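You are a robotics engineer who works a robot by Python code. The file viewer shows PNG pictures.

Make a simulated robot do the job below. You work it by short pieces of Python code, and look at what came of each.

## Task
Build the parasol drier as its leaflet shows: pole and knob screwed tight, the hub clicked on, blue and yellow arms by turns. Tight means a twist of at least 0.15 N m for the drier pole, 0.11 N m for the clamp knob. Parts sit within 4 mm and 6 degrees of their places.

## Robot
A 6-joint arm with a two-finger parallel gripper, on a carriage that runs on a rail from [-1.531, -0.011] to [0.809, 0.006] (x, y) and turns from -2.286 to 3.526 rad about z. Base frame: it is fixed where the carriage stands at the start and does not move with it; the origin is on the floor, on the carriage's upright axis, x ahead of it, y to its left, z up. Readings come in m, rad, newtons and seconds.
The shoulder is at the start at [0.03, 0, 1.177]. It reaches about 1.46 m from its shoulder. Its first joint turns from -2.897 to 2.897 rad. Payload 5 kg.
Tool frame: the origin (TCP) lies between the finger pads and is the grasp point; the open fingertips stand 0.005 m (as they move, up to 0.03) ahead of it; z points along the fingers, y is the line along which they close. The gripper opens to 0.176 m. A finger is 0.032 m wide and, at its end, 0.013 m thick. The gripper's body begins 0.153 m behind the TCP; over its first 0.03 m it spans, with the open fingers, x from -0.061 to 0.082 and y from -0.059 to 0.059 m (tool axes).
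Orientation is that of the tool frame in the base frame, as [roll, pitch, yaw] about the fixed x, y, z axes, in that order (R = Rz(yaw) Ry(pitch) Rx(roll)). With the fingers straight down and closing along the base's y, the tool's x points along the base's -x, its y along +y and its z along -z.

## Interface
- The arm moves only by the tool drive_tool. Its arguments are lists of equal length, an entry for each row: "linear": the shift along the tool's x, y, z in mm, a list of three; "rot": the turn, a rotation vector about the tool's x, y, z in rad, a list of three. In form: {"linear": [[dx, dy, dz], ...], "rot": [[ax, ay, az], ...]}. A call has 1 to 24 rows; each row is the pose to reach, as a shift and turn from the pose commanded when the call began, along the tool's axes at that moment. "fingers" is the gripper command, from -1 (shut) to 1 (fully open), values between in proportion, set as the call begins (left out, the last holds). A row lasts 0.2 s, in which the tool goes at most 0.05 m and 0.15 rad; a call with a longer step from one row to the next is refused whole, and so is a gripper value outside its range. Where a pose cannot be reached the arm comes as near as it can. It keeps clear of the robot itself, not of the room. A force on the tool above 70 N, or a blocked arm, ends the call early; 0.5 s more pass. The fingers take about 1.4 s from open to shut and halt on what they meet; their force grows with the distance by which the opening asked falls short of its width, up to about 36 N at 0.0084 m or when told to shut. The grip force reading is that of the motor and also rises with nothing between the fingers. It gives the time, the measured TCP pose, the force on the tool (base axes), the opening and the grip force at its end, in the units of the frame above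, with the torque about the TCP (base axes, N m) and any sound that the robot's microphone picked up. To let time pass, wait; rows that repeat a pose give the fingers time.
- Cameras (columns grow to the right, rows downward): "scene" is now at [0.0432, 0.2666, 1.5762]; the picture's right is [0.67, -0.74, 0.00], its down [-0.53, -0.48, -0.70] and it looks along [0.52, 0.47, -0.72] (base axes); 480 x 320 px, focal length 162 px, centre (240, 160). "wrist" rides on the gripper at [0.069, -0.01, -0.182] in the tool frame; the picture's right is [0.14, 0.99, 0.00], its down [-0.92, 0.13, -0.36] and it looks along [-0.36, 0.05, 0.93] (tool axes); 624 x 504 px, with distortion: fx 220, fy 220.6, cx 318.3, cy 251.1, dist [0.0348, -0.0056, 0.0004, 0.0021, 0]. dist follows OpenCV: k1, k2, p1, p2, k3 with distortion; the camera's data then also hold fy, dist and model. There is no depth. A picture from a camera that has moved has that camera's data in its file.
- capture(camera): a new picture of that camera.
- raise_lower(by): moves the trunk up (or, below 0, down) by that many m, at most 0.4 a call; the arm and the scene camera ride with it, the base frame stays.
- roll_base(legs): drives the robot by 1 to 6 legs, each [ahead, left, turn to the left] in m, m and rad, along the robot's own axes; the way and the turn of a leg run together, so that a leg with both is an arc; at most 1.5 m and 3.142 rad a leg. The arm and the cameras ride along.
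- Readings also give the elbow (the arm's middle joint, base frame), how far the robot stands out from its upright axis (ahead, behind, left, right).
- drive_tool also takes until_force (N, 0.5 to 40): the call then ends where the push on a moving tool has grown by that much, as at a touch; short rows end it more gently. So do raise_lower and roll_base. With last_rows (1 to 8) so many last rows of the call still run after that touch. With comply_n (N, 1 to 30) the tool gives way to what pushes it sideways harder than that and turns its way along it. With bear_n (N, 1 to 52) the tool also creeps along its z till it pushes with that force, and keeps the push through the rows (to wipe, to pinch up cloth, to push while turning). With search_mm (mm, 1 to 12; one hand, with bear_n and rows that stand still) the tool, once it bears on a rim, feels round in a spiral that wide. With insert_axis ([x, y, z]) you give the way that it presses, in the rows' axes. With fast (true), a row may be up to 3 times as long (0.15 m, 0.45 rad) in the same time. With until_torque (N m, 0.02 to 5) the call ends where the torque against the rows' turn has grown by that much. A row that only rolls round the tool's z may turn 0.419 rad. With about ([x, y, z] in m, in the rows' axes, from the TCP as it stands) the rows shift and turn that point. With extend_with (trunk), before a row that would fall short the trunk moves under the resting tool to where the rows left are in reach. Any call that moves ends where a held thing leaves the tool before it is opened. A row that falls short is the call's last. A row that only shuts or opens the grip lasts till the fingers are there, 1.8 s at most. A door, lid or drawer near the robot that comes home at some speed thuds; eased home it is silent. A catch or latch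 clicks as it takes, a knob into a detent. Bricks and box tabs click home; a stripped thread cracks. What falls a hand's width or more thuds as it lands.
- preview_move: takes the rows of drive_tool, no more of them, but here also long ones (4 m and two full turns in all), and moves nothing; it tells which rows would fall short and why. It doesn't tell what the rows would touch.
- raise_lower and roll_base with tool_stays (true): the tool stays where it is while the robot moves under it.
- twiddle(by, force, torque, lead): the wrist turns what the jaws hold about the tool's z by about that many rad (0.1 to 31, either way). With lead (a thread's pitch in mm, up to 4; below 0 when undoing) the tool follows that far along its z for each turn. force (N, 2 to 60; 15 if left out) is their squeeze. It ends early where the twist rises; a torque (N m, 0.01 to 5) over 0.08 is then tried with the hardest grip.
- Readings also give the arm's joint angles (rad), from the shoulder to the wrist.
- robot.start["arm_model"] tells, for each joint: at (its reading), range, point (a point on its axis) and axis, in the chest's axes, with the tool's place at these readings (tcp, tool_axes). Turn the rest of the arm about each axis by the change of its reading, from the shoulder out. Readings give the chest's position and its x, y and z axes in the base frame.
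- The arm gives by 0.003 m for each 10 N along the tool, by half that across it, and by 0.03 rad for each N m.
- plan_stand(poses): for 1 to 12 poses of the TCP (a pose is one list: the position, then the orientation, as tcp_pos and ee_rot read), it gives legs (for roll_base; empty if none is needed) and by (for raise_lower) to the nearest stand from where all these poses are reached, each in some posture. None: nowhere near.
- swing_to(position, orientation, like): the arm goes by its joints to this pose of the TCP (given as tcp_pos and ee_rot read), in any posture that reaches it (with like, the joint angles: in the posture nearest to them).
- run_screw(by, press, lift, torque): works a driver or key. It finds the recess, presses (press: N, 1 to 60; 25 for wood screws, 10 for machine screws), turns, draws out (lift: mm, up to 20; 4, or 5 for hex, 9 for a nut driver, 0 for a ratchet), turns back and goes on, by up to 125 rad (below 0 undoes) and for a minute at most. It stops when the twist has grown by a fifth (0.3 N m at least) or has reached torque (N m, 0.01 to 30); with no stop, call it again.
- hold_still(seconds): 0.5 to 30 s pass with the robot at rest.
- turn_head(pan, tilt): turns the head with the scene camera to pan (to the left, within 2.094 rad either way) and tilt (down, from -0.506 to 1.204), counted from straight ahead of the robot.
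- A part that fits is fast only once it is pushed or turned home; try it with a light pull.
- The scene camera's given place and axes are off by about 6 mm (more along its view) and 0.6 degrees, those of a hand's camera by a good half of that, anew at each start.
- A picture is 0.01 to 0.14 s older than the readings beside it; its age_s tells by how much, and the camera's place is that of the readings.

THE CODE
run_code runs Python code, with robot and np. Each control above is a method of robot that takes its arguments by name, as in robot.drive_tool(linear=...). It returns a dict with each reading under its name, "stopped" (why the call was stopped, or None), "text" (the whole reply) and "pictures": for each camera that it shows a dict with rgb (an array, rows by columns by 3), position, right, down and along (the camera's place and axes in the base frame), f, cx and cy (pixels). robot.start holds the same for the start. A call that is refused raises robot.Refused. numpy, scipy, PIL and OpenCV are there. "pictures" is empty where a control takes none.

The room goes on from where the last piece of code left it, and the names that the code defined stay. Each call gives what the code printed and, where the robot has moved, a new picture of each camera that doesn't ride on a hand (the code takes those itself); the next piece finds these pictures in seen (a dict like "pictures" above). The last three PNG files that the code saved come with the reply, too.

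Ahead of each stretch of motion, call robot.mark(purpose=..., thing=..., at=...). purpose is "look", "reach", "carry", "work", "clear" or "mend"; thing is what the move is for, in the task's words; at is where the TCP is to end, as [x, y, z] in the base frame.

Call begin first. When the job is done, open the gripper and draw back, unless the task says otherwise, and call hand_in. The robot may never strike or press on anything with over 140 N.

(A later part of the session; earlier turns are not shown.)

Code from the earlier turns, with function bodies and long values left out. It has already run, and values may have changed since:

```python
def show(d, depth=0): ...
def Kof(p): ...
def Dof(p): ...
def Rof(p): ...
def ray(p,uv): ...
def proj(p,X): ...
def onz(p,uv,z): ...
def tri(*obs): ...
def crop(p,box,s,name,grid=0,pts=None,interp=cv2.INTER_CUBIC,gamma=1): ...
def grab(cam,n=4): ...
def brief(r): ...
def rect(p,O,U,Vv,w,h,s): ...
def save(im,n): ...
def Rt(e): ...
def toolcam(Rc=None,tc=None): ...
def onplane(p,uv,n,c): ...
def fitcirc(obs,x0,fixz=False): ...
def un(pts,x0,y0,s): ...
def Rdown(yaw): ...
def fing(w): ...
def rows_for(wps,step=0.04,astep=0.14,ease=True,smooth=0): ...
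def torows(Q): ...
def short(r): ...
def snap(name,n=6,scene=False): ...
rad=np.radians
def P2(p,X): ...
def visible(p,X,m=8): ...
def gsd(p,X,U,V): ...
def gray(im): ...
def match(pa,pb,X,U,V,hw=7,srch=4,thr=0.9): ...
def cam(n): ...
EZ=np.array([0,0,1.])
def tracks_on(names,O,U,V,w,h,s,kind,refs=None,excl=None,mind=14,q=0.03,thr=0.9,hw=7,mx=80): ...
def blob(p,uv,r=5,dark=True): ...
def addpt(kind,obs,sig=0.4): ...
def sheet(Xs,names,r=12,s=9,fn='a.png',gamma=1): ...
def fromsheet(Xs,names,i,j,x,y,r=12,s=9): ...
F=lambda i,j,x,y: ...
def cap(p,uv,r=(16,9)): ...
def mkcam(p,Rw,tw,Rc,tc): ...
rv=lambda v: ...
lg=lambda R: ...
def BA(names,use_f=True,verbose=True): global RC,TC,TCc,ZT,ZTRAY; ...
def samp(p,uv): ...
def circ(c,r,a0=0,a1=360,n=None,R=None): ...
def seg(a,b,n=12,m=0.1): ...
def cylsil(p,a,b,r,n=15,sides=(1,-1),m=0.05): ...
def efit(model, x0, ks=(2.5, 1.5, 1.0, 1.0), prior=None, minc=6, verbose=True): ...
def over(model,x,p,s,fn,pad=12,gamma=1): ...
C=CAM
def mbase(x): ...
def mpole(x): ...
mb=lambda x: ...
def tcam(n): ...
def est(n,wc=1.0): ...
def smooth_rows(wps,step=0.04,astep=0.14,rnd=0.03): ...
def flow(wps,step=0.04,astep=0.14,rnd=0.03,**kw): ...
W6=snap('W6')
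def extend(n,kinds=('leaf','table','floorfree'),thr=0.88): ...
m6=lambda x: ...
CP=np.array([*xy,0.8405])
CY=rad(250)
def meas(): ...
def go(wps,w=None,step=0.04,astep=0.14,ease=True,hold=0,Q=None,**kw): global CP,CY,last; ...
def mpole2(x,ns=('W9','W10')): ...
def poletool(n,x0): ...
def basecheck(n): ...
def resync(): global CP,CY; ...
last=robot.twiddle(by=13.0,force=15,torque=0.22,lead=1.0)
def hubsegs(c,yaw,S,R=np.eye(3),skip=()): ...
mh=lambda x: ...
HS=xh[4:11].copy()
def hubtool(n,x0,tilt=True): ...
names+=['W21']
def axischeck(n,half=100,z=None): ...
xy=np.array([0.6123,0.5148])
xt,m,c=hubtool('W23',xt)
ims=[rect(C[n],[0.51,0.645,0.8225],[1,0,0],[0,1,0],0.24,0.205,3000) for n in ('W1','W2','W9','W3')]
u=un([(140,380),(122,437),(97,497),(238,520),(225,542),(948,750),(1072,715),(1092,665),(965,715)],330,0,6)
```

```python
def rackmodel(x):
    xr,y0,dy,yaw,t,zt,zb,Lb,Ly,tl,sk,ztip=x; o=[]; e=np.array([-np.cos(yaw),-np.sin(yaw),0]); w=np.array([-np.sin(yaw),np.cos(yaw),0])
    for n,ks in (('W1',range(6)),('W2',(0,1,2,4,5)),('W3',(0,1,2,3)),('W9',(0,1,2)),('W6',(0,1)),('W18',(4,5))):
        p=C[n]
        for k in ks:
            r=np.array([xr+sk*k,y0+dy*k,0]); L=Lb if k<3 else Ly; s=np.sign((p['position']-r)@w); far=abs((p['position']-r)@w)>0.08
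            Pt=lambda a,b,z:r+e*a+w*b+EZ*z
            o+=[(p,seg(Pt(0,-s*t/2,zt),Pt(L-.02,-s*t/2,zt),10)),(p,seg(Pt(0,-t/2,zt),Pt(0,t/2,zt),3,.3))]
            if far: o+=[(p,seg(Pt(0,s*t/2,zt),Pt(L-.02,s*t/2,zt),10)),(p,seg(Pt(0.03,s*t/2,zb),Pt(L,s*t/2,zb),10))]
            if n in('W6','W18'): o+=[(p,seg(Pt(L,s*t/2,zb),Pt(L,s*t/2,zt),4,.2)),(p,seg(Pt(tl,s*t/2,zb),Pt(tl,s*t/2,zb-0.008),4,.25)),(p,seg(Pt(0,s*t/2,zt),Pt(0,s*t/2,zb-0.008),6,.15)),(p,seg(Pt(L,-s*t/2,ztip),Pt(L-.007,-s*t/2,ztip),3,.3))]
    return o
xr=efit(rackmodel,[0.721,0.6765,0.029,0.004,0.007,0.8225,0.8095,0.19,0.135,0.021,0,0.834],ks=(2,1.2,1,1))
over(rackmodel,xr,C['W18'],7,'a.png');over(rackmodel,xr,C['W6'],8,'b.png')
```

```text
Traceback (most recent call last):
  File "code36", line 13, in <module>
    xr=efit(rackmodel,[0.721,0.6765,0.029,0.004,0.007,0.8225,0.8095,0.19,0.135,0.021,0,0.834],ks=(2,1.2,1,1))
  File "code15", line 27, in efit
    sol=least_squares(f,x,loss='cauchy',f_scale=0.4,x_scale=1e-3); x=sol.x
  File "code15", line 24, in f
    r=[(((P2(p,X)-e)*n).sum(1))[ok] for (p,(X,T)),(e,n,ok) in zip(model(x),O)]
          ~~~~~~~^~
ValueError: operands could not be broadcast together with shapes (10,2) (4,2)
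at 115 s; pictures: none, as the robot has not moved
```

```python
def rackmodel(x):
    xr,y0,dy,yaw,t,zt,zb,Lb,Ly,tl,sk,ztip=x; o=[]; e=np.array([-np.cos(yaw),-np.sin(yaw),0]); w=np.array([-np.sin(yaw),np.cos(yaw),0])
    for n,ks in (('W1',range(6)),('W2',(0,1,2,4,5)),('W3',(0,1,2,3)),('W9',(0,1,2)),('W6',(0,1)),('W18',(4,5))):
        p=C[n]
        for k in ks:
            r=np.array([xr+sk*k,y0+dy*k,0]); L=Lb if k<3 else Ly; dd=p['position'][1]-0.6765-0.029*k; s=np.sign(dd); far=abs(dd)>0.08
            Pt=lambda a,b,z:r+e*a+w*b+EZ*z
            o+=[(p,seg(Pt(0,-s*t/2,zt),Pt(L-.02,-s*t/2,zt),10)),(p,seg(Pt(0,-t/2,zt),Pt(0,t/2,zt),3,.3))]
            if far: o+=[(p,seg(Pt(0,s*t/2,zt),Pt(L-.02,s*t/2,zt),10)),(p,seg(Pt(0.03,s*t/2,zb),Pt(L,s*t/2,zb),10))]
            if n in('W6','W18'): o+=[(p,seg(Pt(L,s*t/2,zb),Pt(L,s*t/2,zt),4,.2)),(p,seg(Pt(tl,s*t/2,zb),Pt(tl,s*t/2,zb-0.008),4,.25)),(p,seg(Pt(0,s*t/2,zt),Pt(0,s*t/2,zb-0.008),6,.15)),(p,seg(Pt(L,-s*t/2,ztip),Pt(L-.007,-s*t/2,ztip),3,.3))]
    return o
xr=efit(rackmodel,[0.721,0.6765,0.029,0.004,0.007,0.8225,0.8095,0.19,0.135,0.021,0,0.834],ks=(2,1.2,1,1))
over(rackmodel,xr,C['W18'],7,'a.png');over(rackmodel,xr,C['W6'],8,'b.png')
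```

```text
[ 0.7203  0.6766  0.0291  0.0084  0.0066  0.8242  0.8135  0.1889  0.1347  0.0203 -0.0002  0.8353] n 519 / 594 mad 0.1
at 115 s; pictures: a.png, b.png
```

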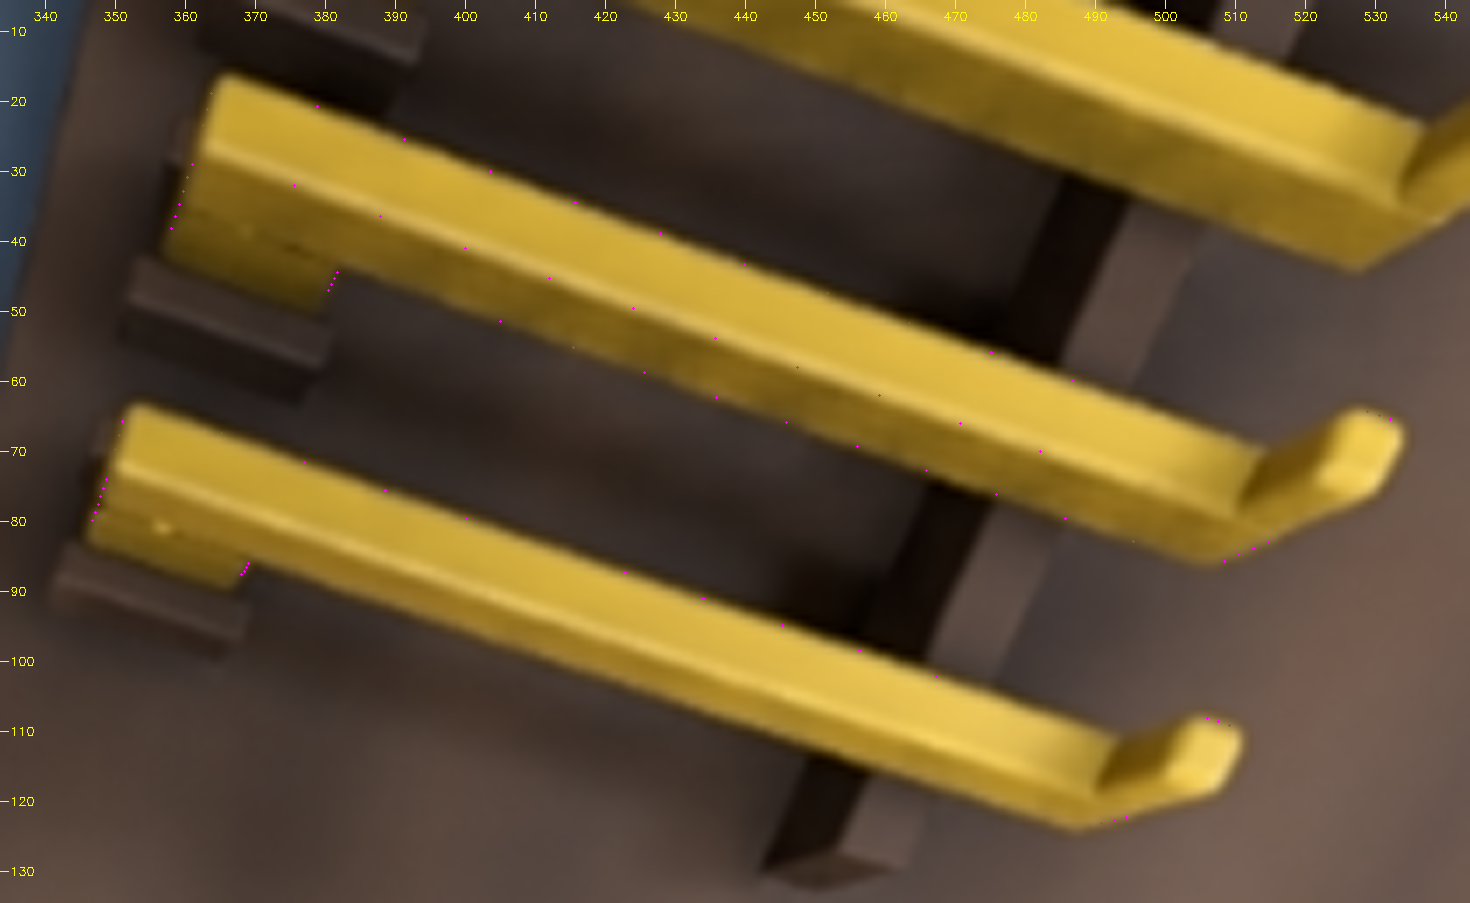

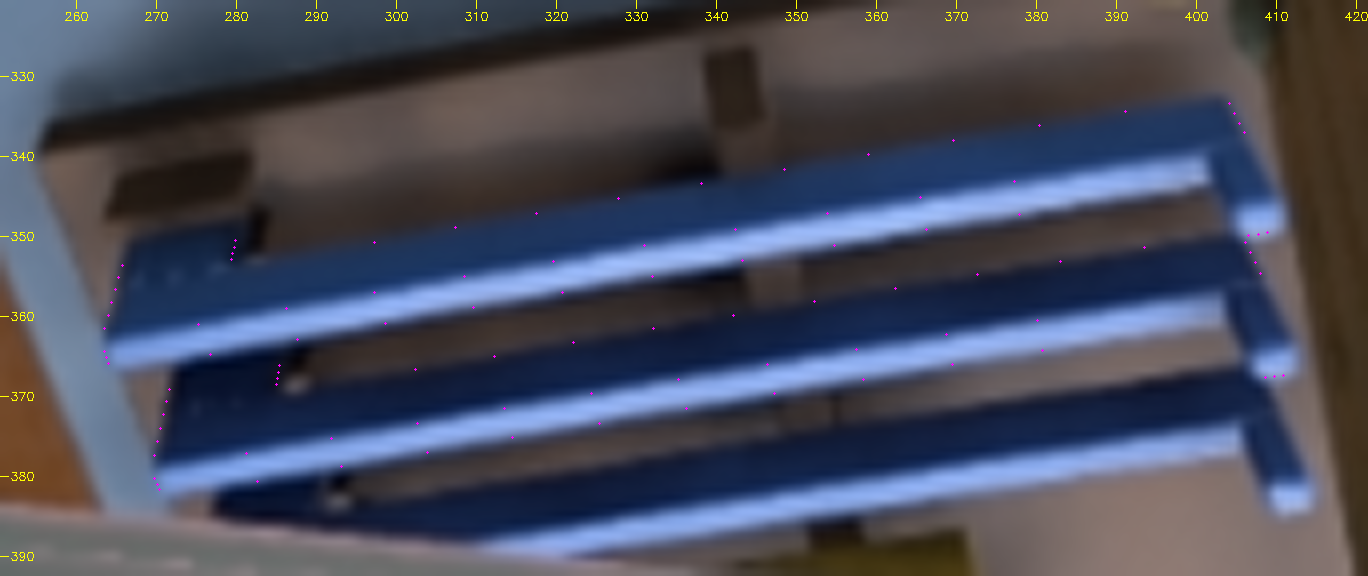

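```python
robot.mark(purpose='clear',thing='hub',at=[0.6123,0.5155,1.07])
go([[0.6123,0.5153,1.0155,CY]],w=0.098)
go([[0.6123,0.5153,1.068,CY]],step=0.03)
W24=snap('W24')
GA=0.046; ZG=0.8365; YG=2*np.pi+0.008
def armgrasp(k): return np.array([xr[0]+xr[10]*k-GA,xr[1]+xr[2]*k-GA*0.008])
OFF=np.array([0.0004,0.0007])
g=armgrasp(0)-OFF
robot.mark(purpose='reach',thing='blue arm',at=[*g,ZG])
flow([[*g,1.06,rad(345)],[*g,0.93,YG],[*g,0.868,YG]],w=0.017,rnd=0.07)
W25=snap('W25'); crop(W25,(0,0,624,420),2.4,'a.png',50)
for n in ('W24','W25'): est(n); extend(n)
names+=['W24','W25'];BA(names)
def hubworld(ns,x0,skip=(),tilt=False):
    m=lambda x:[(C[n],s) for n in ns for s in hubsegs(x[:3],x[3],HS,rv([x[4],x[5],0]),skip)]
    return efit(m,x0,ks=(1.5,1,1,1),prior=[1,1,1,1]+[1 if tilt else 1e-4]*2),m
XH,m=hubworld(['W24'],[0.6123,0.517,1.007,rad(26),0,0]); print(np.degrees(XH[3])); over(m,XH,C['W24'],9,'b.png',pad=20)
```

```text
clock: 115.3 | tcp_pos: [0.6119, 0.5169, 1.0156] | ee_rot: [-3.139, -0.007, -1.114] | force: [-0.7, 0.2, -0.3] | ft_torque: [-0.04, 0.02, -0.01] | opening: 0.0978 | grip_force: 0.1 | joint angles: [-0.731, 0.386, 0.0, 2.34, -0.005, 0.424, -0.091] | joints allow a turn about the tool's z of: [3.142, -2.793]
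cmd [0.6123 0.5153 1.0155] -1.117 err mm [-0.4  1.6  0.1]
clock: 116.4 | tcp_pos: [0.6138, 0.5174, 1.0683] | ee_rot: [-3.139, -0.007, -1.114] | force: [0.5, 0.5, -0.5] | ft_torque: [-0.06, -0.01, 0.04] | opening: 0.0978 | grip_force: 0.1 | joint angles: [-0.731, 0.307, 0.0, 2.297, -0.005, 0.543, -0.091] | joints allow a turn about the tool's z of: [3.142, -2.793]
cmd [0.6123 0.5153 1.068 ] -1.117 err mm [1.5 2.1 0.3]
W24 tcp by cam - cmd mm [-1.6  2.1  0.3] rot mrad [-5.9 -5.8  1.8]
clock: 119.3 | tcp_pos: [0.673, 0.676, 0.8687] | ee_rot: [3.132, -0.005, 0.01] | force: [0.4, 0.2, -0.3] | ft_torque: [0.04, 0.01, 0.0] | opening: 0.0166 | grip_force: 0.1 | joint angles: [-0.559, 0.724, 0.0, 2.093, -0.012, 0.335, -1.382] | joints allow a turn about the tool's z of: [4.363, -1.571]
cmd [0.6739 0.6756 0.868 ] 0.008 err mm [-0.9  0.4  0.7]
W25 tcp by cam - cmd mm [-1.9 -1.   0.8] rot mrad [-9.9 -6.  -0.8]
W24 matched 98
W25 matched 7
mount rot mrad [-2.7  4.7  1.6] pos mm [-0.85  2.34 -0.04] sd [0.45 0.46 0.53 0.26 0.12 3.49] G [ 0.78    0.7914  0.0031 -0.0067 -0.0003  0.0001  0.0007 -0.0003]
track rms median 0.2593465429821059 n>2 0 288
W0 144 vs cam [ 0.2 -0.2 -0.4 -0.1  1.4 -1.3] vs tcp [ 0.5 -1.1 -1. ] [-0.1 -0.7 -0.3] vs cmd [-0.3  0.3 -0.3] [ 0.5 -0.7 -0.8]
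W1 231 vs cam [ 1.9 -0.8 -1.6  1.7  0.9  0.2] vs tcp [-0.   1.   0.9] [ 0.  -2.  -0.5] vs cmd [0.2 0.3 0. ] [ 0.6 -0.5  0.1]
W2 208 vs cam [ 1.5 -0.5  2.   0.4 -0.2  0.3] vs tcp [-0.2  0.2  0.4] [-0.7  0.   0.1] vs cmd [ 1.   1.  -1.4] [-9.2 -3.3  0.8]
W3 86 vs cam [-1.  -0.9  0.2  0.2 -1.7 -0.1] vs tcp [-1.5 -0.  -0.6] [-2.7 -1.1 -0. ] vs cmd [-0.6  0.4  0.6] [-8.  -6.4 -0.8]
W4 37 vs cam [-0.  -0.  -0.9  0.2 -0.6 -0.4] vs tcp [0.7 0.4 0.8] [1.1 0.3 0.3] vs cmd [0.3 1.4 0.3] [-2.1 -1.6  0.5]
W6 69 vs cam [-0.3  0.3 -0.3 -0.7 -0.3 -0.5] vs tcp [-0.6 -0.7 -0.2] [-0.5  0.6 -0.5] vs cmd [ 1.3  0.2 -0.5] [-3.8  0.1 -0.6]
W8 81 vs cam [ 0.6 -1.6  0.1 -0.1  0.4 -0.3] vs tcp [1.3 0.5 0.5] [0.3 0.6 0.9] vs cmd [ 0.7  0.6 -0.5] [ 0.5  1.1 -0.3]
W9 129 vs cam [ 0.3  0.2  1.9 -0.1  0.   0.7] vs tcp [-0.   0.2  0.8] [-0.5  1.   0.1] vs cmd [-1.3  2.3 -0.9] [-6.2 -2.9  1. ]
W10 88 vs cam [-0.4 -0.2  0.4 -0.1  0.1  0.2] vs tcp [-0.7 -0.4 -0.1] [0.8 0.8 0.8] vs cmd [ 0.9  1.7 -1. ] [-1.2  0.9  0.6]
W12 136 vs cam [-1.6 -0.8  0.2  0.1 -1.  -0.9] vs tcp [ 0.2  0.4 -0.1] [-0.4 -0.1 -0.3] vs cmd [ 0.3 -0.3 -0.8] [-3.2 -1.8  1.6]
W17 164 vs cam [ 1.5  0.3  1.4 -1.  -1.  -0. ] vs tcp [-0.2  0.5 -0.6] [ 0.2 -0.1 -3.2] vs cmd [0.3 0.6 0.3] [-2.8 -1.2  3.8]
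W18 34 vs cam [-0.2  0.1  0.1  0.5 -0.2  0.8] vs tcp [-0.1  0.2  0.1] [-1.8  1.8 -0.4] vs cmd [-0.   0.5 -2.3] [-6.5 -0.5  3.8]
W21 84 vs cam [-1.2  0.1  0.3  0.4 -0.2 -0.2] vs tcp [-0.4  0.6 -0.4] [-1.3  0.4  0.2] vs cmd [ 0.9  1.9 -0.5] [-9.6 -0.8  1.2]
W24 98 vs cam [ 0.3  1.  -0.3  1.1 -0.4  0.3] vs tcp [-1.9 -0.4  0.3] [-0.4  0.7 -1.5] vs cmd [-0.4  1.7  0.6] [-5.6 -4.8  1.5]
W25 7 vs cam [0.7 0.1 1.4 0.8 1.1 0.2] vs tcp [-0.2 -0.3  0.3] [ 0.4 -0.9 -1.4] vs cmd [-1.1  0.2  1. ] [-9.2 -6.   0.6]
[[ 0.0179  0.1041 -0.0443]
 [ 0.0173  0.1059 -0.0929]
 [ 0.0169  0.0826 -0.0261]
 [ 0.018   0.0821 -0.0785]
 [ 0.0158  0.0881  0.0029]
 [ 0.0161  0.0651  0.0192]
 [ 0.016   0.0897 -0.0378]
 [ 0.0154  0.0904 -0.0883]
 [ 0.0158  0.0677 -0.0723]]
[0.6122 0.5172 1.0076 0.4537 0.     0.    ] n 188 / 196 mad 0.11
25.995155074780918
at 119 s; pictures: scene, a.png, b.png
```

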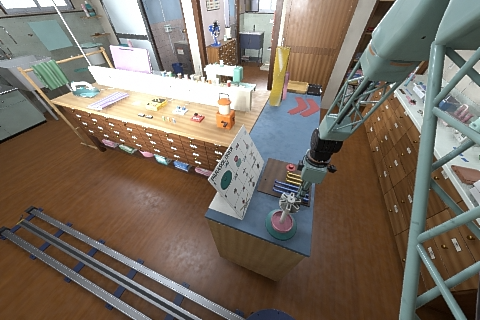

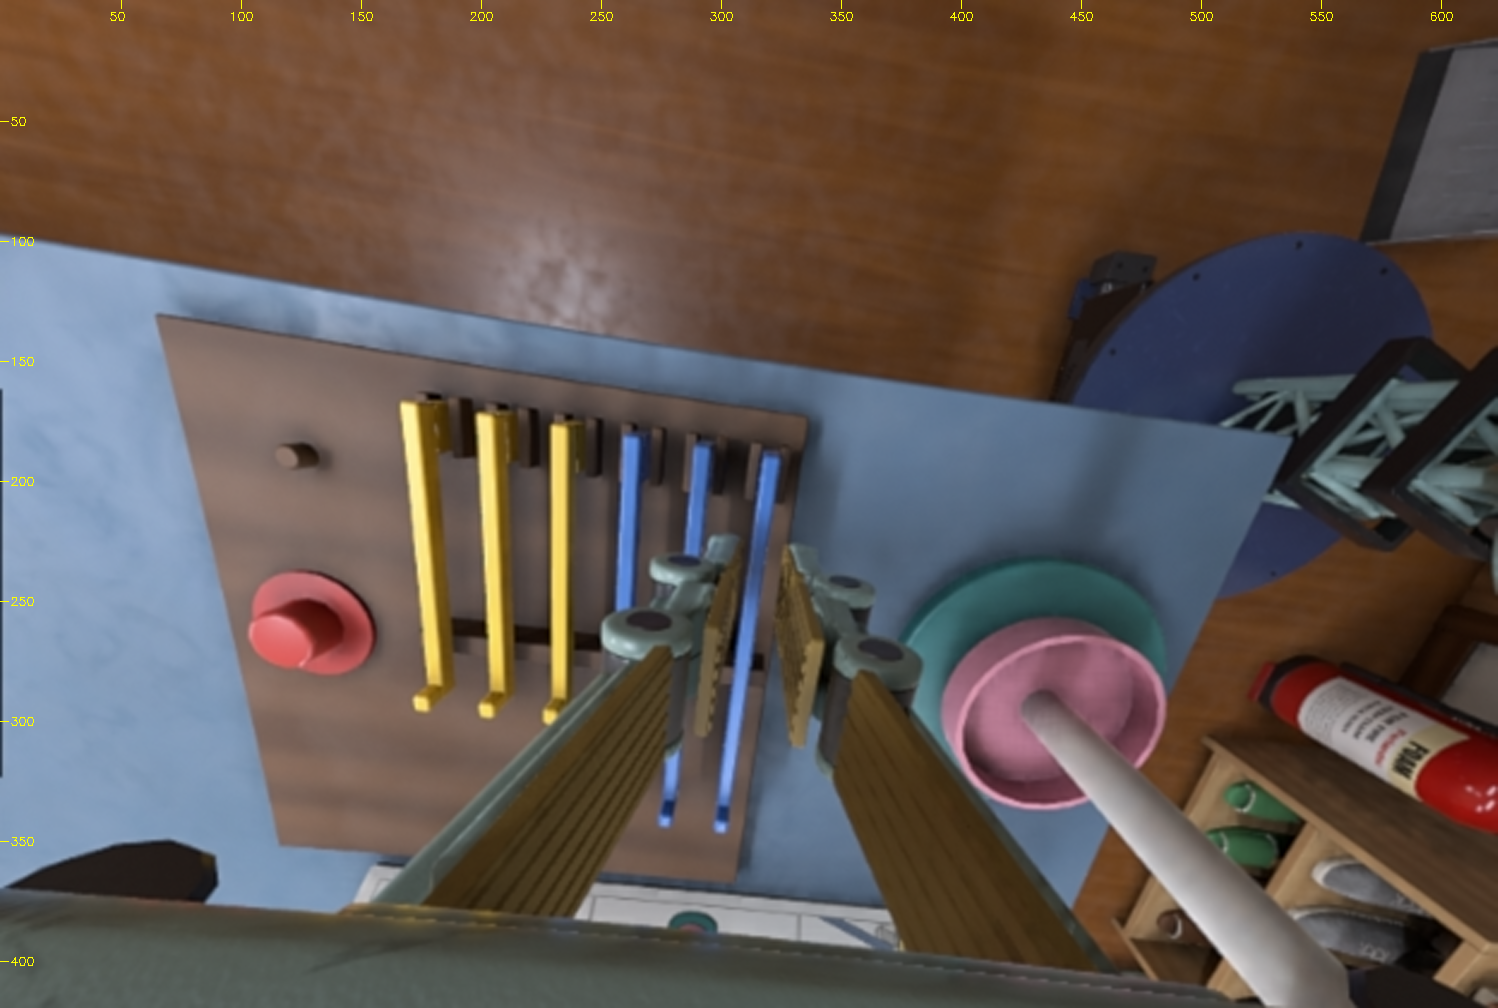

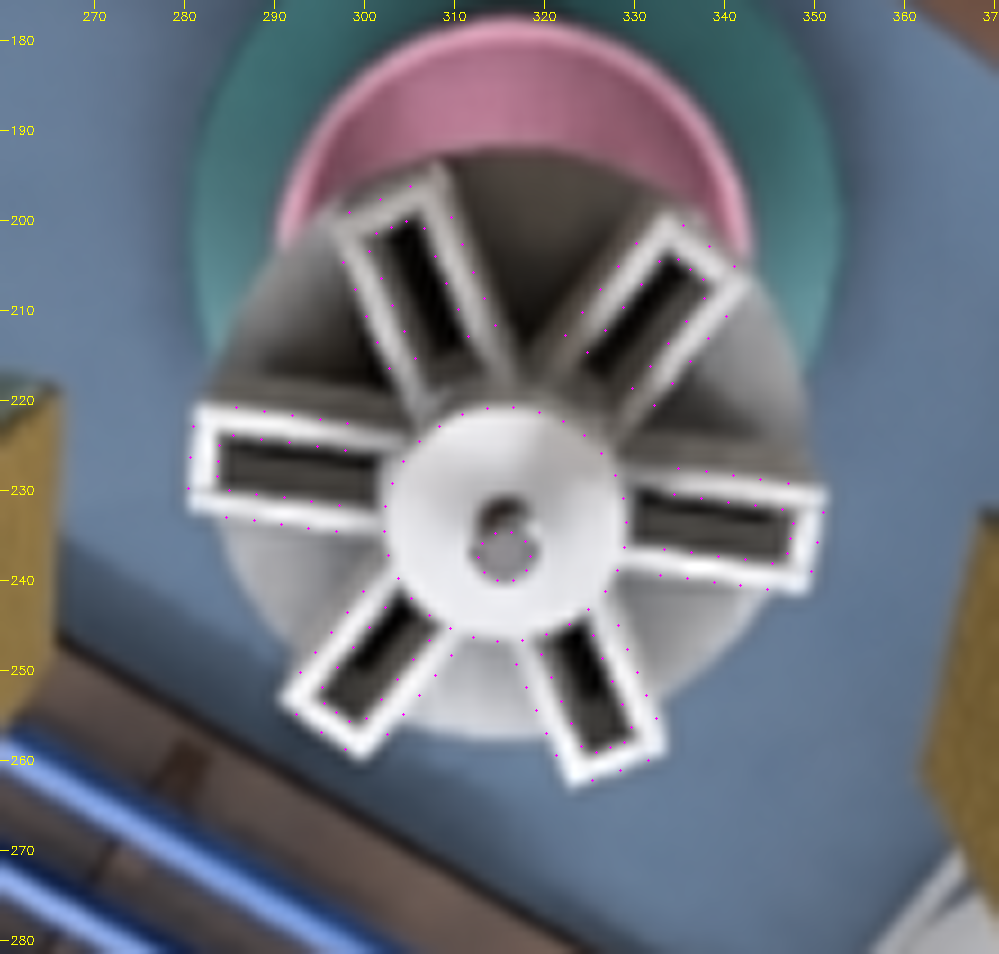

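```python
def armsegs(x,L):
    # tool frame: root x, y, top z, yaw, pitch, thickness
    r=np.array(x[:3]); R=rv([0,0,x[3]])@rv([0,x[4],0]); t=x[5]; Pt=lambda a,b,z: r+R@np.array([-a,b,z])
    o=[seg(Pt(0,s*t/2,0),Pt(0.028,s*t/2,0),10,.08) for s in (1,-1)]+[seg(Pt(0,-t/2,0),Pt(0,t/2,0),6,.3)]
    o+=[seg(Pt(0.085,s*t/2,0),Pt(L-0.012,s*t/2,0),12,.02) for s in (1,-1)]+[seg(Pt(L,-t/2,-0.0111),Pt(L,t/2,-0.0111),4,.35)]
    return o
def armtool(n,x0,L,ks=(2.5,1.2,1,1),pz=1e-4,pp=0.01):
    c=tcam(n); m=lambda x:[(c,s) for s in armsegs(x,L)]
    x=efit(m,x0,ks=ks,prior=[1,1,pz,1,pp,0.002]); return x,m,c
xa,m,c=armtool('W25',[GA+0.001,0,C['W25']['tw'][2]-0.8242,0,0,0.0068],0.189)
d=Rdown(CY)@np.array([xa[0]-GA,xa[1],0]); print(d)
go([[*(CP+0.5*d)[:2],ZG,CY]],step=0.014)
W26=snap('W26'); xa,m,c=armtool('W26',[GA,0,meas()[2]-0.8242,0,0,0.0068],0.189)
assert abs(xa[1])<0.002
go([[*CP,CY]],w=0.0)
W27=snap('W27'); xa,m,c=armtool('W27',[GA,0,meas()[2]-0.8242,0,0,0.0068],0.189); over(m,xa,c,5,'a.png',pad=40)
```

```text
[ 0.0466 -0.0014  0.0448  0.003  -0.0041  0.0066] n 54 / 54 mad 0.11
[ 0.0006  0.0014 -0.    ]
clock: 120.3 | tcp_pos: [0.6743, 0.6766, 0.8405] | ee_rot: [3.133, -0.005, 0.01] | force: [-0.9, -0.3, 5.1] | ft_torque: [0.15, 0.03, 0.03] | opening: 0.0165 | grip_force: 0.1 | joint angles: [-0.557, 0.77, 0.0, 2.094, -0.012, 0.286, -1.381] | joints allow a turn about the tool's z of: [4.363, -1.571]
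cmd [0.6742 0.6763 0.8365] 0.008 err mm [0.1 0.3 4. ]
W26 tcp by cam - cmd mm [-0.6 -2.3  3.6] rot mrad [-8.5 -3.9  0.4]
[ 0.0463 -0.0005  0.0161  0.0044 -0.0108  0.0066] n 54 / 54 mad 0.1
clock: 121.1 | tcp_pos: [0.6734, 0.6763, 0.8374] | ee_rot: [3.137, -0.005, 0.009] | force: [0.2, -0.1, 0.1] | mean force: [-0.45, -0.4, 2.89] | ft_torque: [-0.02, 0.01, 0.02] | opening: 0.0067 | grip_force: 35.4 | joint angles: [-0.557, 0.771, 0.0, 2.098, -0.012, 0.279, -1.381] | joints allow a turn about the tool's z of: [4.363, -1.571]
cmd [0.6742 0.6763 0.8365] 0.008 err mm [-0.8  0.   0.9]
W27 tcp by cam - cmd mm [-0.1 -0.   0.6] rot mrad [-3.9 -5.9 -0.1]
[ 0.0463 -0.0003  0.0131  0.0014 -0.0023  0.0065] n 54 / 54 mad 0.15
at 121 s; pictures: scene, a.png
```

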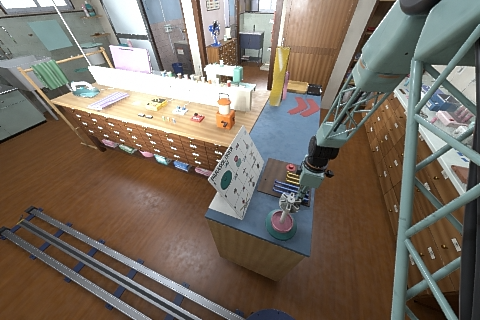

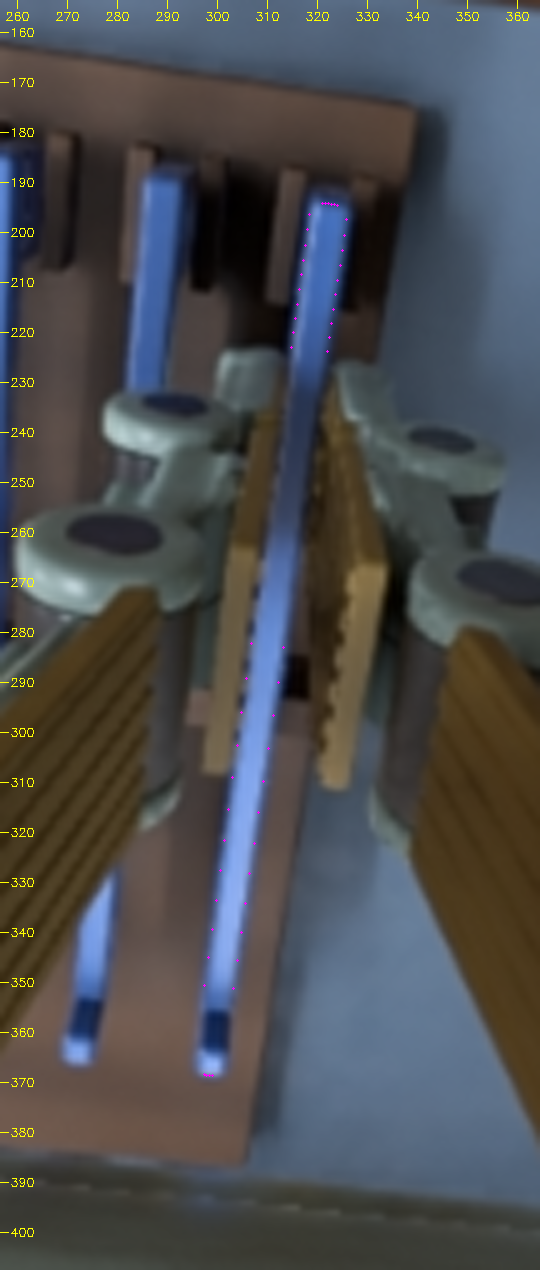

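```python
RR=0.0158; ZG=0.841
def slotpose(az,xa):
    yaw=az+np.pi+xa[3]; e=np.array([np.cos(az),np.sin(az),0])
    return (XH[:3]+e*RR-Rdown(yaw)@np.array([xa[0],xa[1],0]))[:2]-OFF,yaw
def slot_err(n,xa,L,skip=(),fn='a.png'):
    xa,ma,c=armtool(n,xa,L,ks=(1.5,1,1)); F=np.diag([1.,-1,-1]); cw=est(n)
    zt=cw['Rw'].T@np.array([0,0,-1.]); Rh=rv(np.cross([0,0,1.],zt))@F
    h0=cw['Rw'].T@(XH[:3]-cw['tw'])
    mh=lambda x:[(c,s) for s in hubsegs(x[:3],x[3],HS,Rh,(3,)+tuple(skip))[:-2]]+[(c,circ(x[:3]+Rh[:,2]*HS[5],HS[4],-150,150,50,Rh))]
    h=efit(mh,[*h0,0],ks=(1.5,1,1,1),prior=[1,1,0.002,1])
    e=Rh@np.array([-np.cos(h[3]),-np.sin(h[3]),0]); slot=h[:3]+e*(RR+0.01)
    tab=xa[:3]+rv([0,0,xa[3]])@rv([0,xa[4],0])@np.array([-0.01,0,0.0328])
    d=cw['Rw']@(slot-tab)
    print('slot-tab tool mm',((slot-tab)*1e3).round(2),'world',(d*1e3).round(2),'dyaw deg',np.degrees(h[3]+xa[3]).round(2),'hub world',cw['tw']+cw['Rw']@h[:3])
    uv=np.vstack([P2(c,X) for q,(X,T) in ma(xa)+mh(h)]); crop(c,(265,130,385,270),8,fn,10,uv)
    return d,h[3]+xa[3],xa
az=XH[3]+rad(240); p,yw=slotpose(az,xa); zs=XH[2]+xa[2]+0.011; print(p,np.degrees(yw),zs)
lin,rot=torows(np.array([[CP[0],CP[1],1.09,CY],[*p,1.09,yw],[*p,zs,yw]])); pv=robot.preview_move(linear=lin,rot=rot)['text']; print(pv); assert 'every row' in pv
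robot.mark(purpose='carry',thing='blue arm',at=[*p,zs])
Q1=rows_for([[CP[0],CP[1],CP[2]+0.03,CY]],step=0.015,ease=False)
def carry(p,yw,zh,zt=1.10,via=None):
    global CP
    c0=CP.copy(); Q1=[[c0[0],c0[1],c0[2]+dz,CY] for dz in (0.008,0.025)]
    CP=np.array(Q1[-1][:3]); Q2=smooth_rows([[c0[0],c0[1],zt,CY]]+(via or [])+[[*p,zt,yw],[*p,zh+0.008,yw]],rnd=0.04); CP=c0
    return go(None,Q=np.vstack([Q1,Q2,[[*p,zh+0.002,yw],[*p,zh,yw]]]))
carry(p,yw,zs+0.027)
W28=snap('W28'); d,dy,xa=slot_err('W28',xa,0.189)
```

```text
[0.6079 0.4545] 446.0756138149924 1.0316560651076743
would fall short: row 3 (row 3: the arm would meet the robot's body; short by 0.006 m and 0.0 rad; the last pose is in reach with the trunk moved by -0.05 m; with extend_with the robot looks for a place from which the rows are in reach)
Traceback (most recent call last):
  File "code40", line 19, in <module>
    lin,rot=torows(np.array([[CP[0],CP[1],1.09,CY],[*p,1.09,yw],[*p,zs,yw]])); pv=robot.preview_move(linear=lin,rot=rot)['text']; print(pv); assert 'every row' in pv
                                                                                                                                                    ^^^^^^^^^^^^^^^^^
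AssertionError
at 121 s; pictures: scene
```

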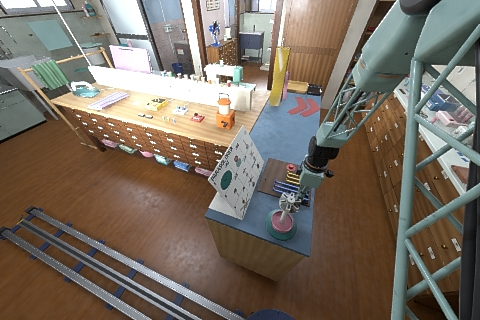

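```python
def carry(p,yw,zh,zt=1.10,via=None):
    global CP
    c0=CP.copy(); Q1=[[c0[0],c0[1],c0[2]+dz,CY] for dz in (0.008,0.025)]
    CP=np.array(Q1[-1][:3])
    if zh is None: Q2=smooth_rows([[c0[0],c0[1],1.10,CY],[*p,zt,yw]],rnd=0.04); Q3=np.zeros((0,4))
    else: Q2=smooth_rows([[c0[0],c0[1],zt,CY]]+(via or [])+[[*p,zt,yw],[*p,zh+0.008,yw]],rnd=0.04); Q3=[[*p,zh+0.002,yw],[*p,zh,yw]]
    CP=c0
    return go(None,Q=np.vstack([Q1,Q2,Q3]))
robot.mark(purpose='carry',thing='blue arm',at=[*p,zs])
carry(p,yw,None,zt=zs+0.029+0.07)
assert not last['stopped']
z0=last['trunk travel left (down, up)'][0]
last=robot.raise_lower(by=-0.07); print(last['text']); CP[2]-=last['trunk travel left (down, up)'][0]-z0
W28=snap('W28'); d,dy,xa=slot_err('W28',xa,0.189)
```

```text
clock: 125.6 | tcp_pos: [0.6084, 0.4548, 1.1328] | ee_rot: [3.138, 0.007, 1.511] | force: [0.4, 0.0, -0.1] | ft_torque: [-0.04, 0.01, 0.02] | opening: 0.0067 | grip_force: 35.1 | joint angles: [-0.785, 0.15, 0.0, 2.34, 0.0, 0.658, -2.663] | joints allow a turn about the tool's z of: [5.585, -0.349]
cmd [0.6079 0.4545 1.1307] 1.5023 err mm [0.5 0.3 2.1]
clock: 127.0
tcp_pos: [0.6071, 0.4562, 1.0639]
ee_rot: [3.138, 0.007, 1.509]
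force: [0.3, 0.1, -0.7]
ft_torque: [0.02, -0.03, -0.03]
opening: 0.0067
grip_force: 35.1
joint angles: [-0.785, 0.15, 0.0, 2.337, 0.0, 0.661, -2.663]
elbow: [0.741, 0.1595, 1.7434]
trunk travel left (down, up): [-0.074, 0.276]
robot x, y, heading: [0.7831, 0.0039, 1.2]
stands out: [0.442, 1.063, 2.415, 0.287]
chest position: [0.7823, 0.0051, 1.1077]
chest axes: [[0.3619, 0.9322, -0.0001], [-0.9322, 0.3619, -0.0001], [-0.0001, 0.0001, 1.0]]
head pan, tilt: [0.73, 0.798]
W28 tcp by cam - cmd mm [1.1 2.3 2.5] rot mrad [-5.6 -2.7  4.7]
[ 0.0452 -0.0003  0.0131  0.0009  0.0018  0.0071] n 54 / 54 mad 0.11
[ 0.0609  0.0012  0.0557 -0.0052] n 167 / 180 mad 0.17
slot-tab tool mm [-0.2   1.4   9.97] world [ 1.41 -0.35 -9.96] dyaw deg -0.25 hub world [0.6132 0.5162 1.0065]
at 127 s; pictures: scene, a.png
```

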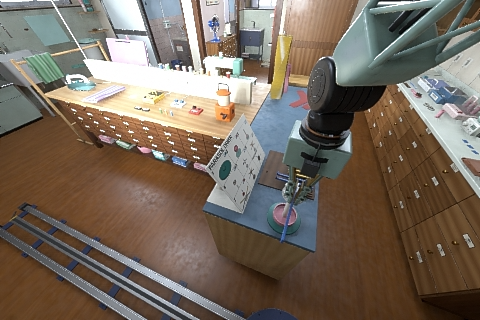

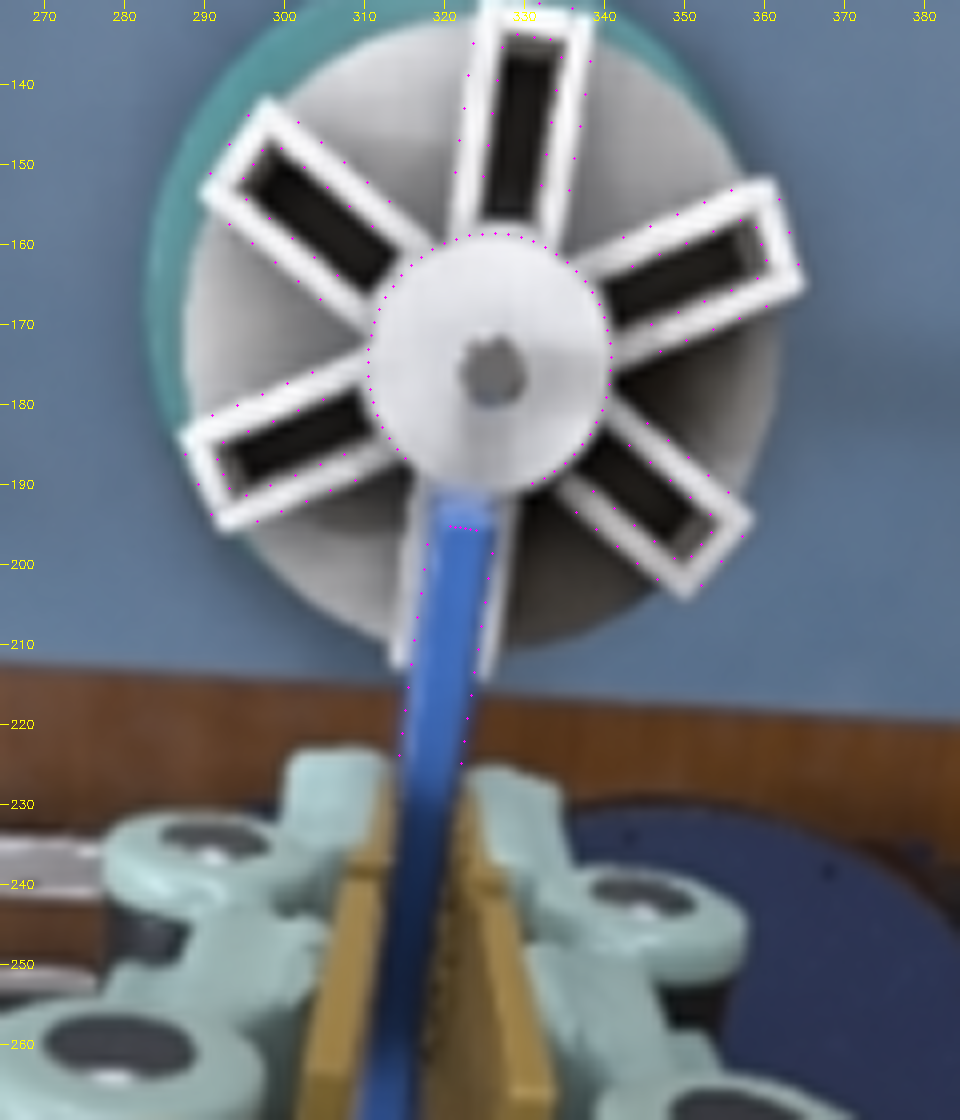

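```python
def slot_err(n,xa,L,skip=(),fn='a.png',rootx=None):
    x1,ma,c=armtool(n,xa,L,ks=(1.5,1,1)); F=np.diag([1.,-1,-1]); cw=est(n)
    xa=x1.copy(); xa[0]=rootx
    zt=cw['Rw'].T@np.array([0,0,-1.]); Rh=rv(np.cross([0,0,1.],zt))@F
    h0=cw['Rw'].T@(XH[:3]-cw['tw'])
    def mh(x):
        o=hubsegs(x[:3],x[3],HS,Rh,(3,)+tuple(skip))[:-2]
        o+=[circ(x[:3]+Rh[:,2]*HS[5],HS[4],60*k+18,60*k+44,6,Rh) for k in range(6)]+[circ(x[:3]+Rh[:,2]*HS[5],HS[4],60*k-10,60*k+12,5,Rh) for k in range(6) if k!=3 and k not in skip]
        e=Rh@np.array([-np.cos(x[3]),-np.sin(x[3]),0])
        for k in (3,)+tuple(skip):
            a=x[3]+k*np.pi/3; e=Rh@np.array([np.cos(a),np.sin(a),0]); t=np.cross(Rh[:,2],e)
            o+=[seg(x[:3]+e*0.021+t*w,x[:3]+e*0.037+t*w,7,0) for w in (HS[1],-HS[1])]
        return [(c,s) for s in o]
    h=efit(mh,[*h0,0],ks=(1.5,1,1,1),prior=[1,1,0.002,1])
    e=Rh@np.array([-np.cos(h[3]),-np.sin(h[3]),0]); slot=h[:3]+e*(RR+0.01)
    tab=xa[:3]+rv([0,0,xa[3]])@rv([0,xa[4],0])@np.array([-0.01,0,0.0328])
    d=cw['Rw']@(slot-tab)
    print('slot-tab tool mm',((slot-tab)*1e3).round(2),'world',(d*1e3).round(2),'dyaw deg',np.degrees(h[3]+xa[3]).round(2),'hub world',cw['tw']+cw['Rw']@h[:3])
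    uv=np.vstack([P2(c,X) for q,(X,T) in ma(xa)+mh(h)]); crop(c,(265,125,385,265),8,fn,10,uv)
    return d,h[3]+xa[3],xa
go([[CP[0]+0.0013,CP[1]-0.001,CP[2]-0.007,CY-0.004]],step=0.004)
W29=snap('W29'); d,dy,xa=slot_err('W29',xa,0.189,rootx=0.046)
```

```text
clock: 127.8 | tcp_pos: [0.6088, 0.4553, 1.0558] | ee_rot: [3.137, 0.008, 1.509] | force: [-0.4, -0.4, -0.7] | ft_torque: [-0.05, -0.04, 0.02] | opening: 0.0067 | grip_force: 35.2 | joint angles: [-0.784, 0.159, 0.0, 2.347, 0.0, 0.644, -2.665] | joints allow a turn about the tool's z of: [5.585, -0.349]
cmd [0.6092 0.4535 1.0537] 1.4983 err mm [-0.4  1.8  2.1]
W29 tcp by cam - cmd mm [-0.6  0.1  1.6] rot mrad [-7.4 -4.5 10.1]
[ 0.0452 -0.0005  0.0131 -0.0003  0.002   0.0069] n 49 / 54 mad 0.1
[ 0.0621 -0.0008  0.0471 -0.0046] n 192 / 205 mad 0.2
slot-tab tool mm [ 0.28 -0.41  1.41] world [-0.39  0.3  -1.42] dyaw deg -0.28 hub world [0.6121 0.5159 1.0073]
at 128 s; pictures: scene, a.png
```

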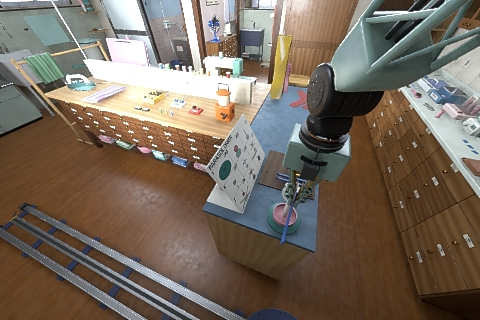

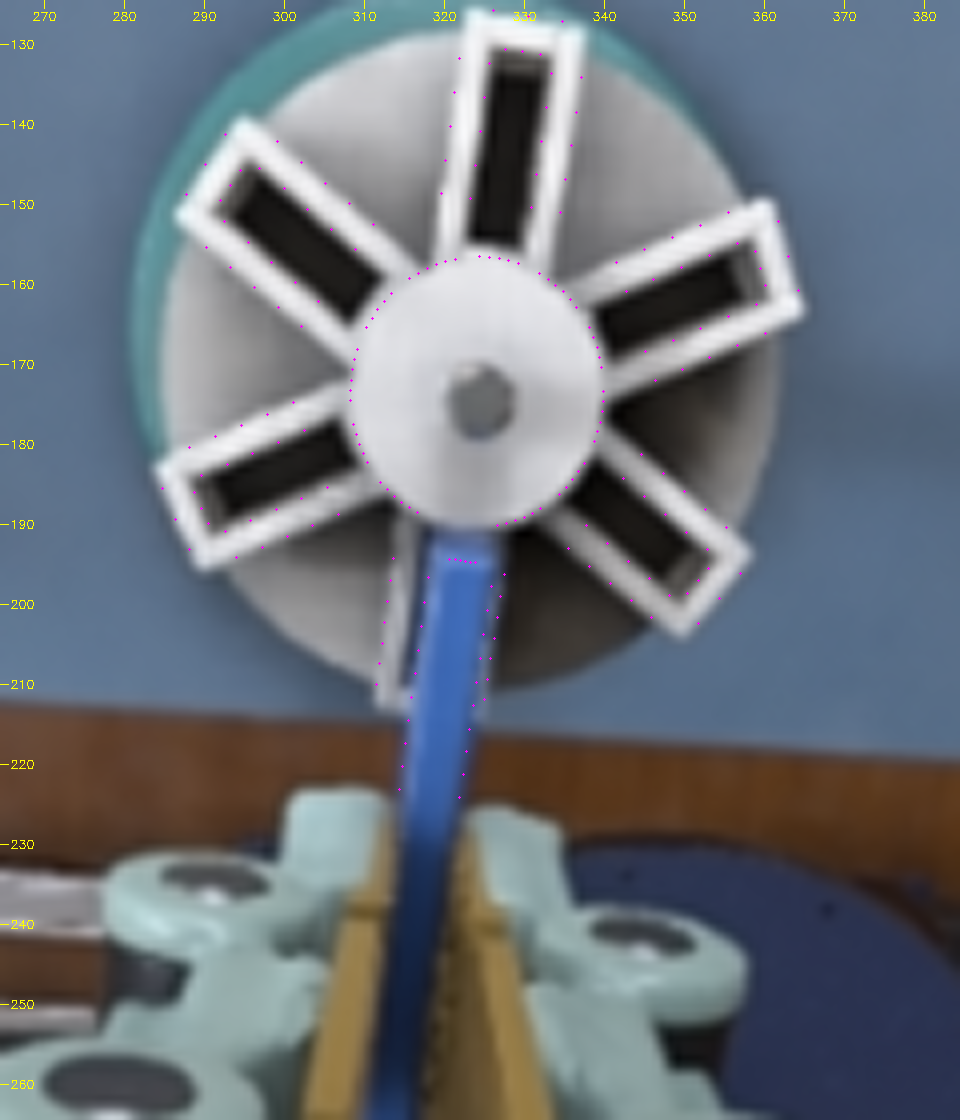

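```python
xy=CP[:2]+d[:2]*0.8
zend=CP[2]+d[2]-0.0218-0.003
go([[*xy,CP[2]-0.001,CY-0.004],[*xy,zend,CY-0.004]],step=0.003,until_force=6.0)
W30=snap('W30'); d,dy,xa=slot_err('W30',xa,0.189,rootx=0.046)
```

```text
clock: 129.2 | tcp_pos: [0.6075, 0.4538, 1.0505] | ee_rot: [3.139, 0.011, 1.499] | force: [-0.1, -3.9, 0.6] | ft_torque: [-0.06, 0.0, -0.04] | opening: 0.0067 | grip_force: 35.7 | joint angles: [-0.784, 0.168, 0.0, 2.353, 0.002, 0.632, -2.656] | joints allow a turn about the tool's z of: [5.585, -0.349] | stopped in row 5: the force on the tool changed by as much as was asked; the commanded pose now lies on the row's line, as far along as the tool got
cmd [0.6089 0.4538 1.0502] 1.4943 err mm [-1.4  0.   0.3]
W30 tcp by cam - cmd mm [-0.1 -0.1 -0.3] rot mrad [-9.  -3.6  5.3]
[ 0.0467 -0.0003  0.0131  0.001  -0.0052  0.007 ] n 51 / 54 mad 0.1
[ 0.0628 -0.0005  0.0415  0.0034] n 188 / 205 mad 0.2
slot-tab tool mm [ 1.16 -0.09 -4.1 ] world [-0.02  1.2   4.08] dyaw deg 0.25 hub world [0.6125 0.516  1.0081]
at 129 s; pictures: scene, a.png
```

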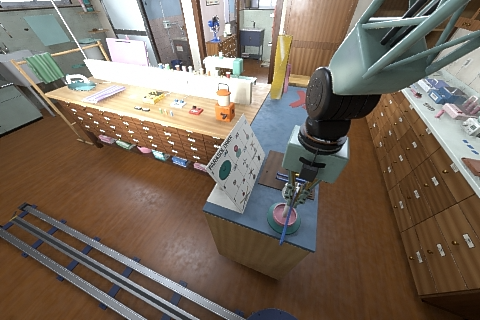

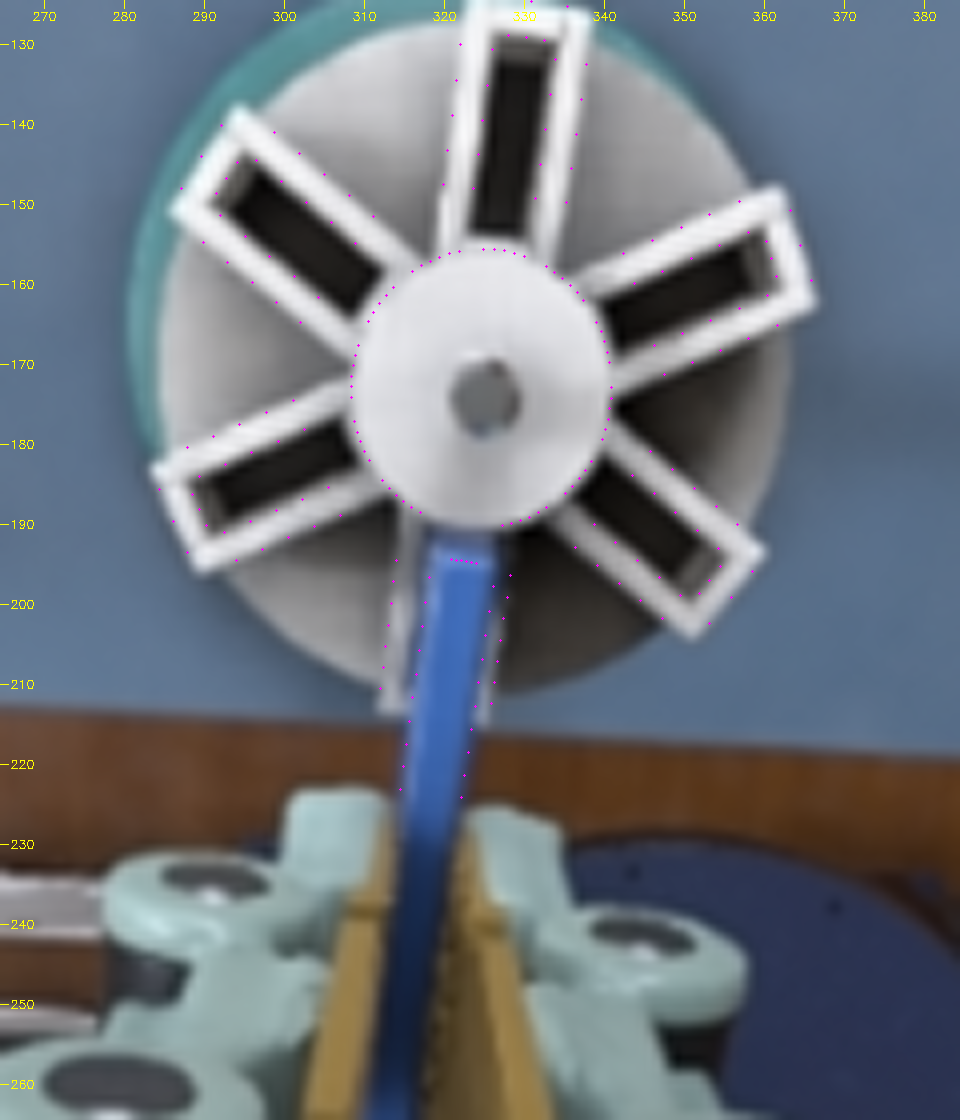

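```python
xy=CP[:2]+[0,-0.0008]
go([[*xy,CP[2]-0.001,CY],[*xy,1.028,CY]],step=0.003,until_force=8.0)
W31=snap('W31'); d,dy,xa=slot_err('W31',xa,0.189,rootx=0.0465)
```

```text
clock: 131.5 | tcp_pos: [0.6086, 0.4539, 1.0352] | ee_rot: [3.139, 0.007, 1.5] | force: [-0.5, -0.7, 2.5] | ft_torque: [0.05, -0.01, 0.03] | opening: 0.0067 | grip_force: 35.8 | joint angles: [-0.785, 0.19, 0.0, 2.372, 0.0, 0.588, -2.653] | joints allow a turn about the tool's z of: [5.585, -0.349] | stopped in row 9: the force on the tool changed by as much as was asked; the commanded pose now lies on the row's line, as far along as the tool got
cmd [0.6089 0.453  1.0345] 1.4943 err mm [-0.3  0.9  0.7]
W31 tcp by cam - cmd mm [-1.   0.8 -0.7] rot mrad [-6.1 -2.3  2.3]
[ 0.0465 -0.0003  0.0131  0.0016 -0.0041  0.0068] n 51 / 54 mad 0.12
[ 0.0628 -0.0005  0.0259  0.0039] n 189 / 205 mad 0.19
slot-tab tool mm [  0.65  -0.11 -19.74] world [-0.11  0.79 19.73] dyaw deg 0.31 hub world [0.6126 0.5161 1.0081]
at 131 s; pictures: scene, a.png
```

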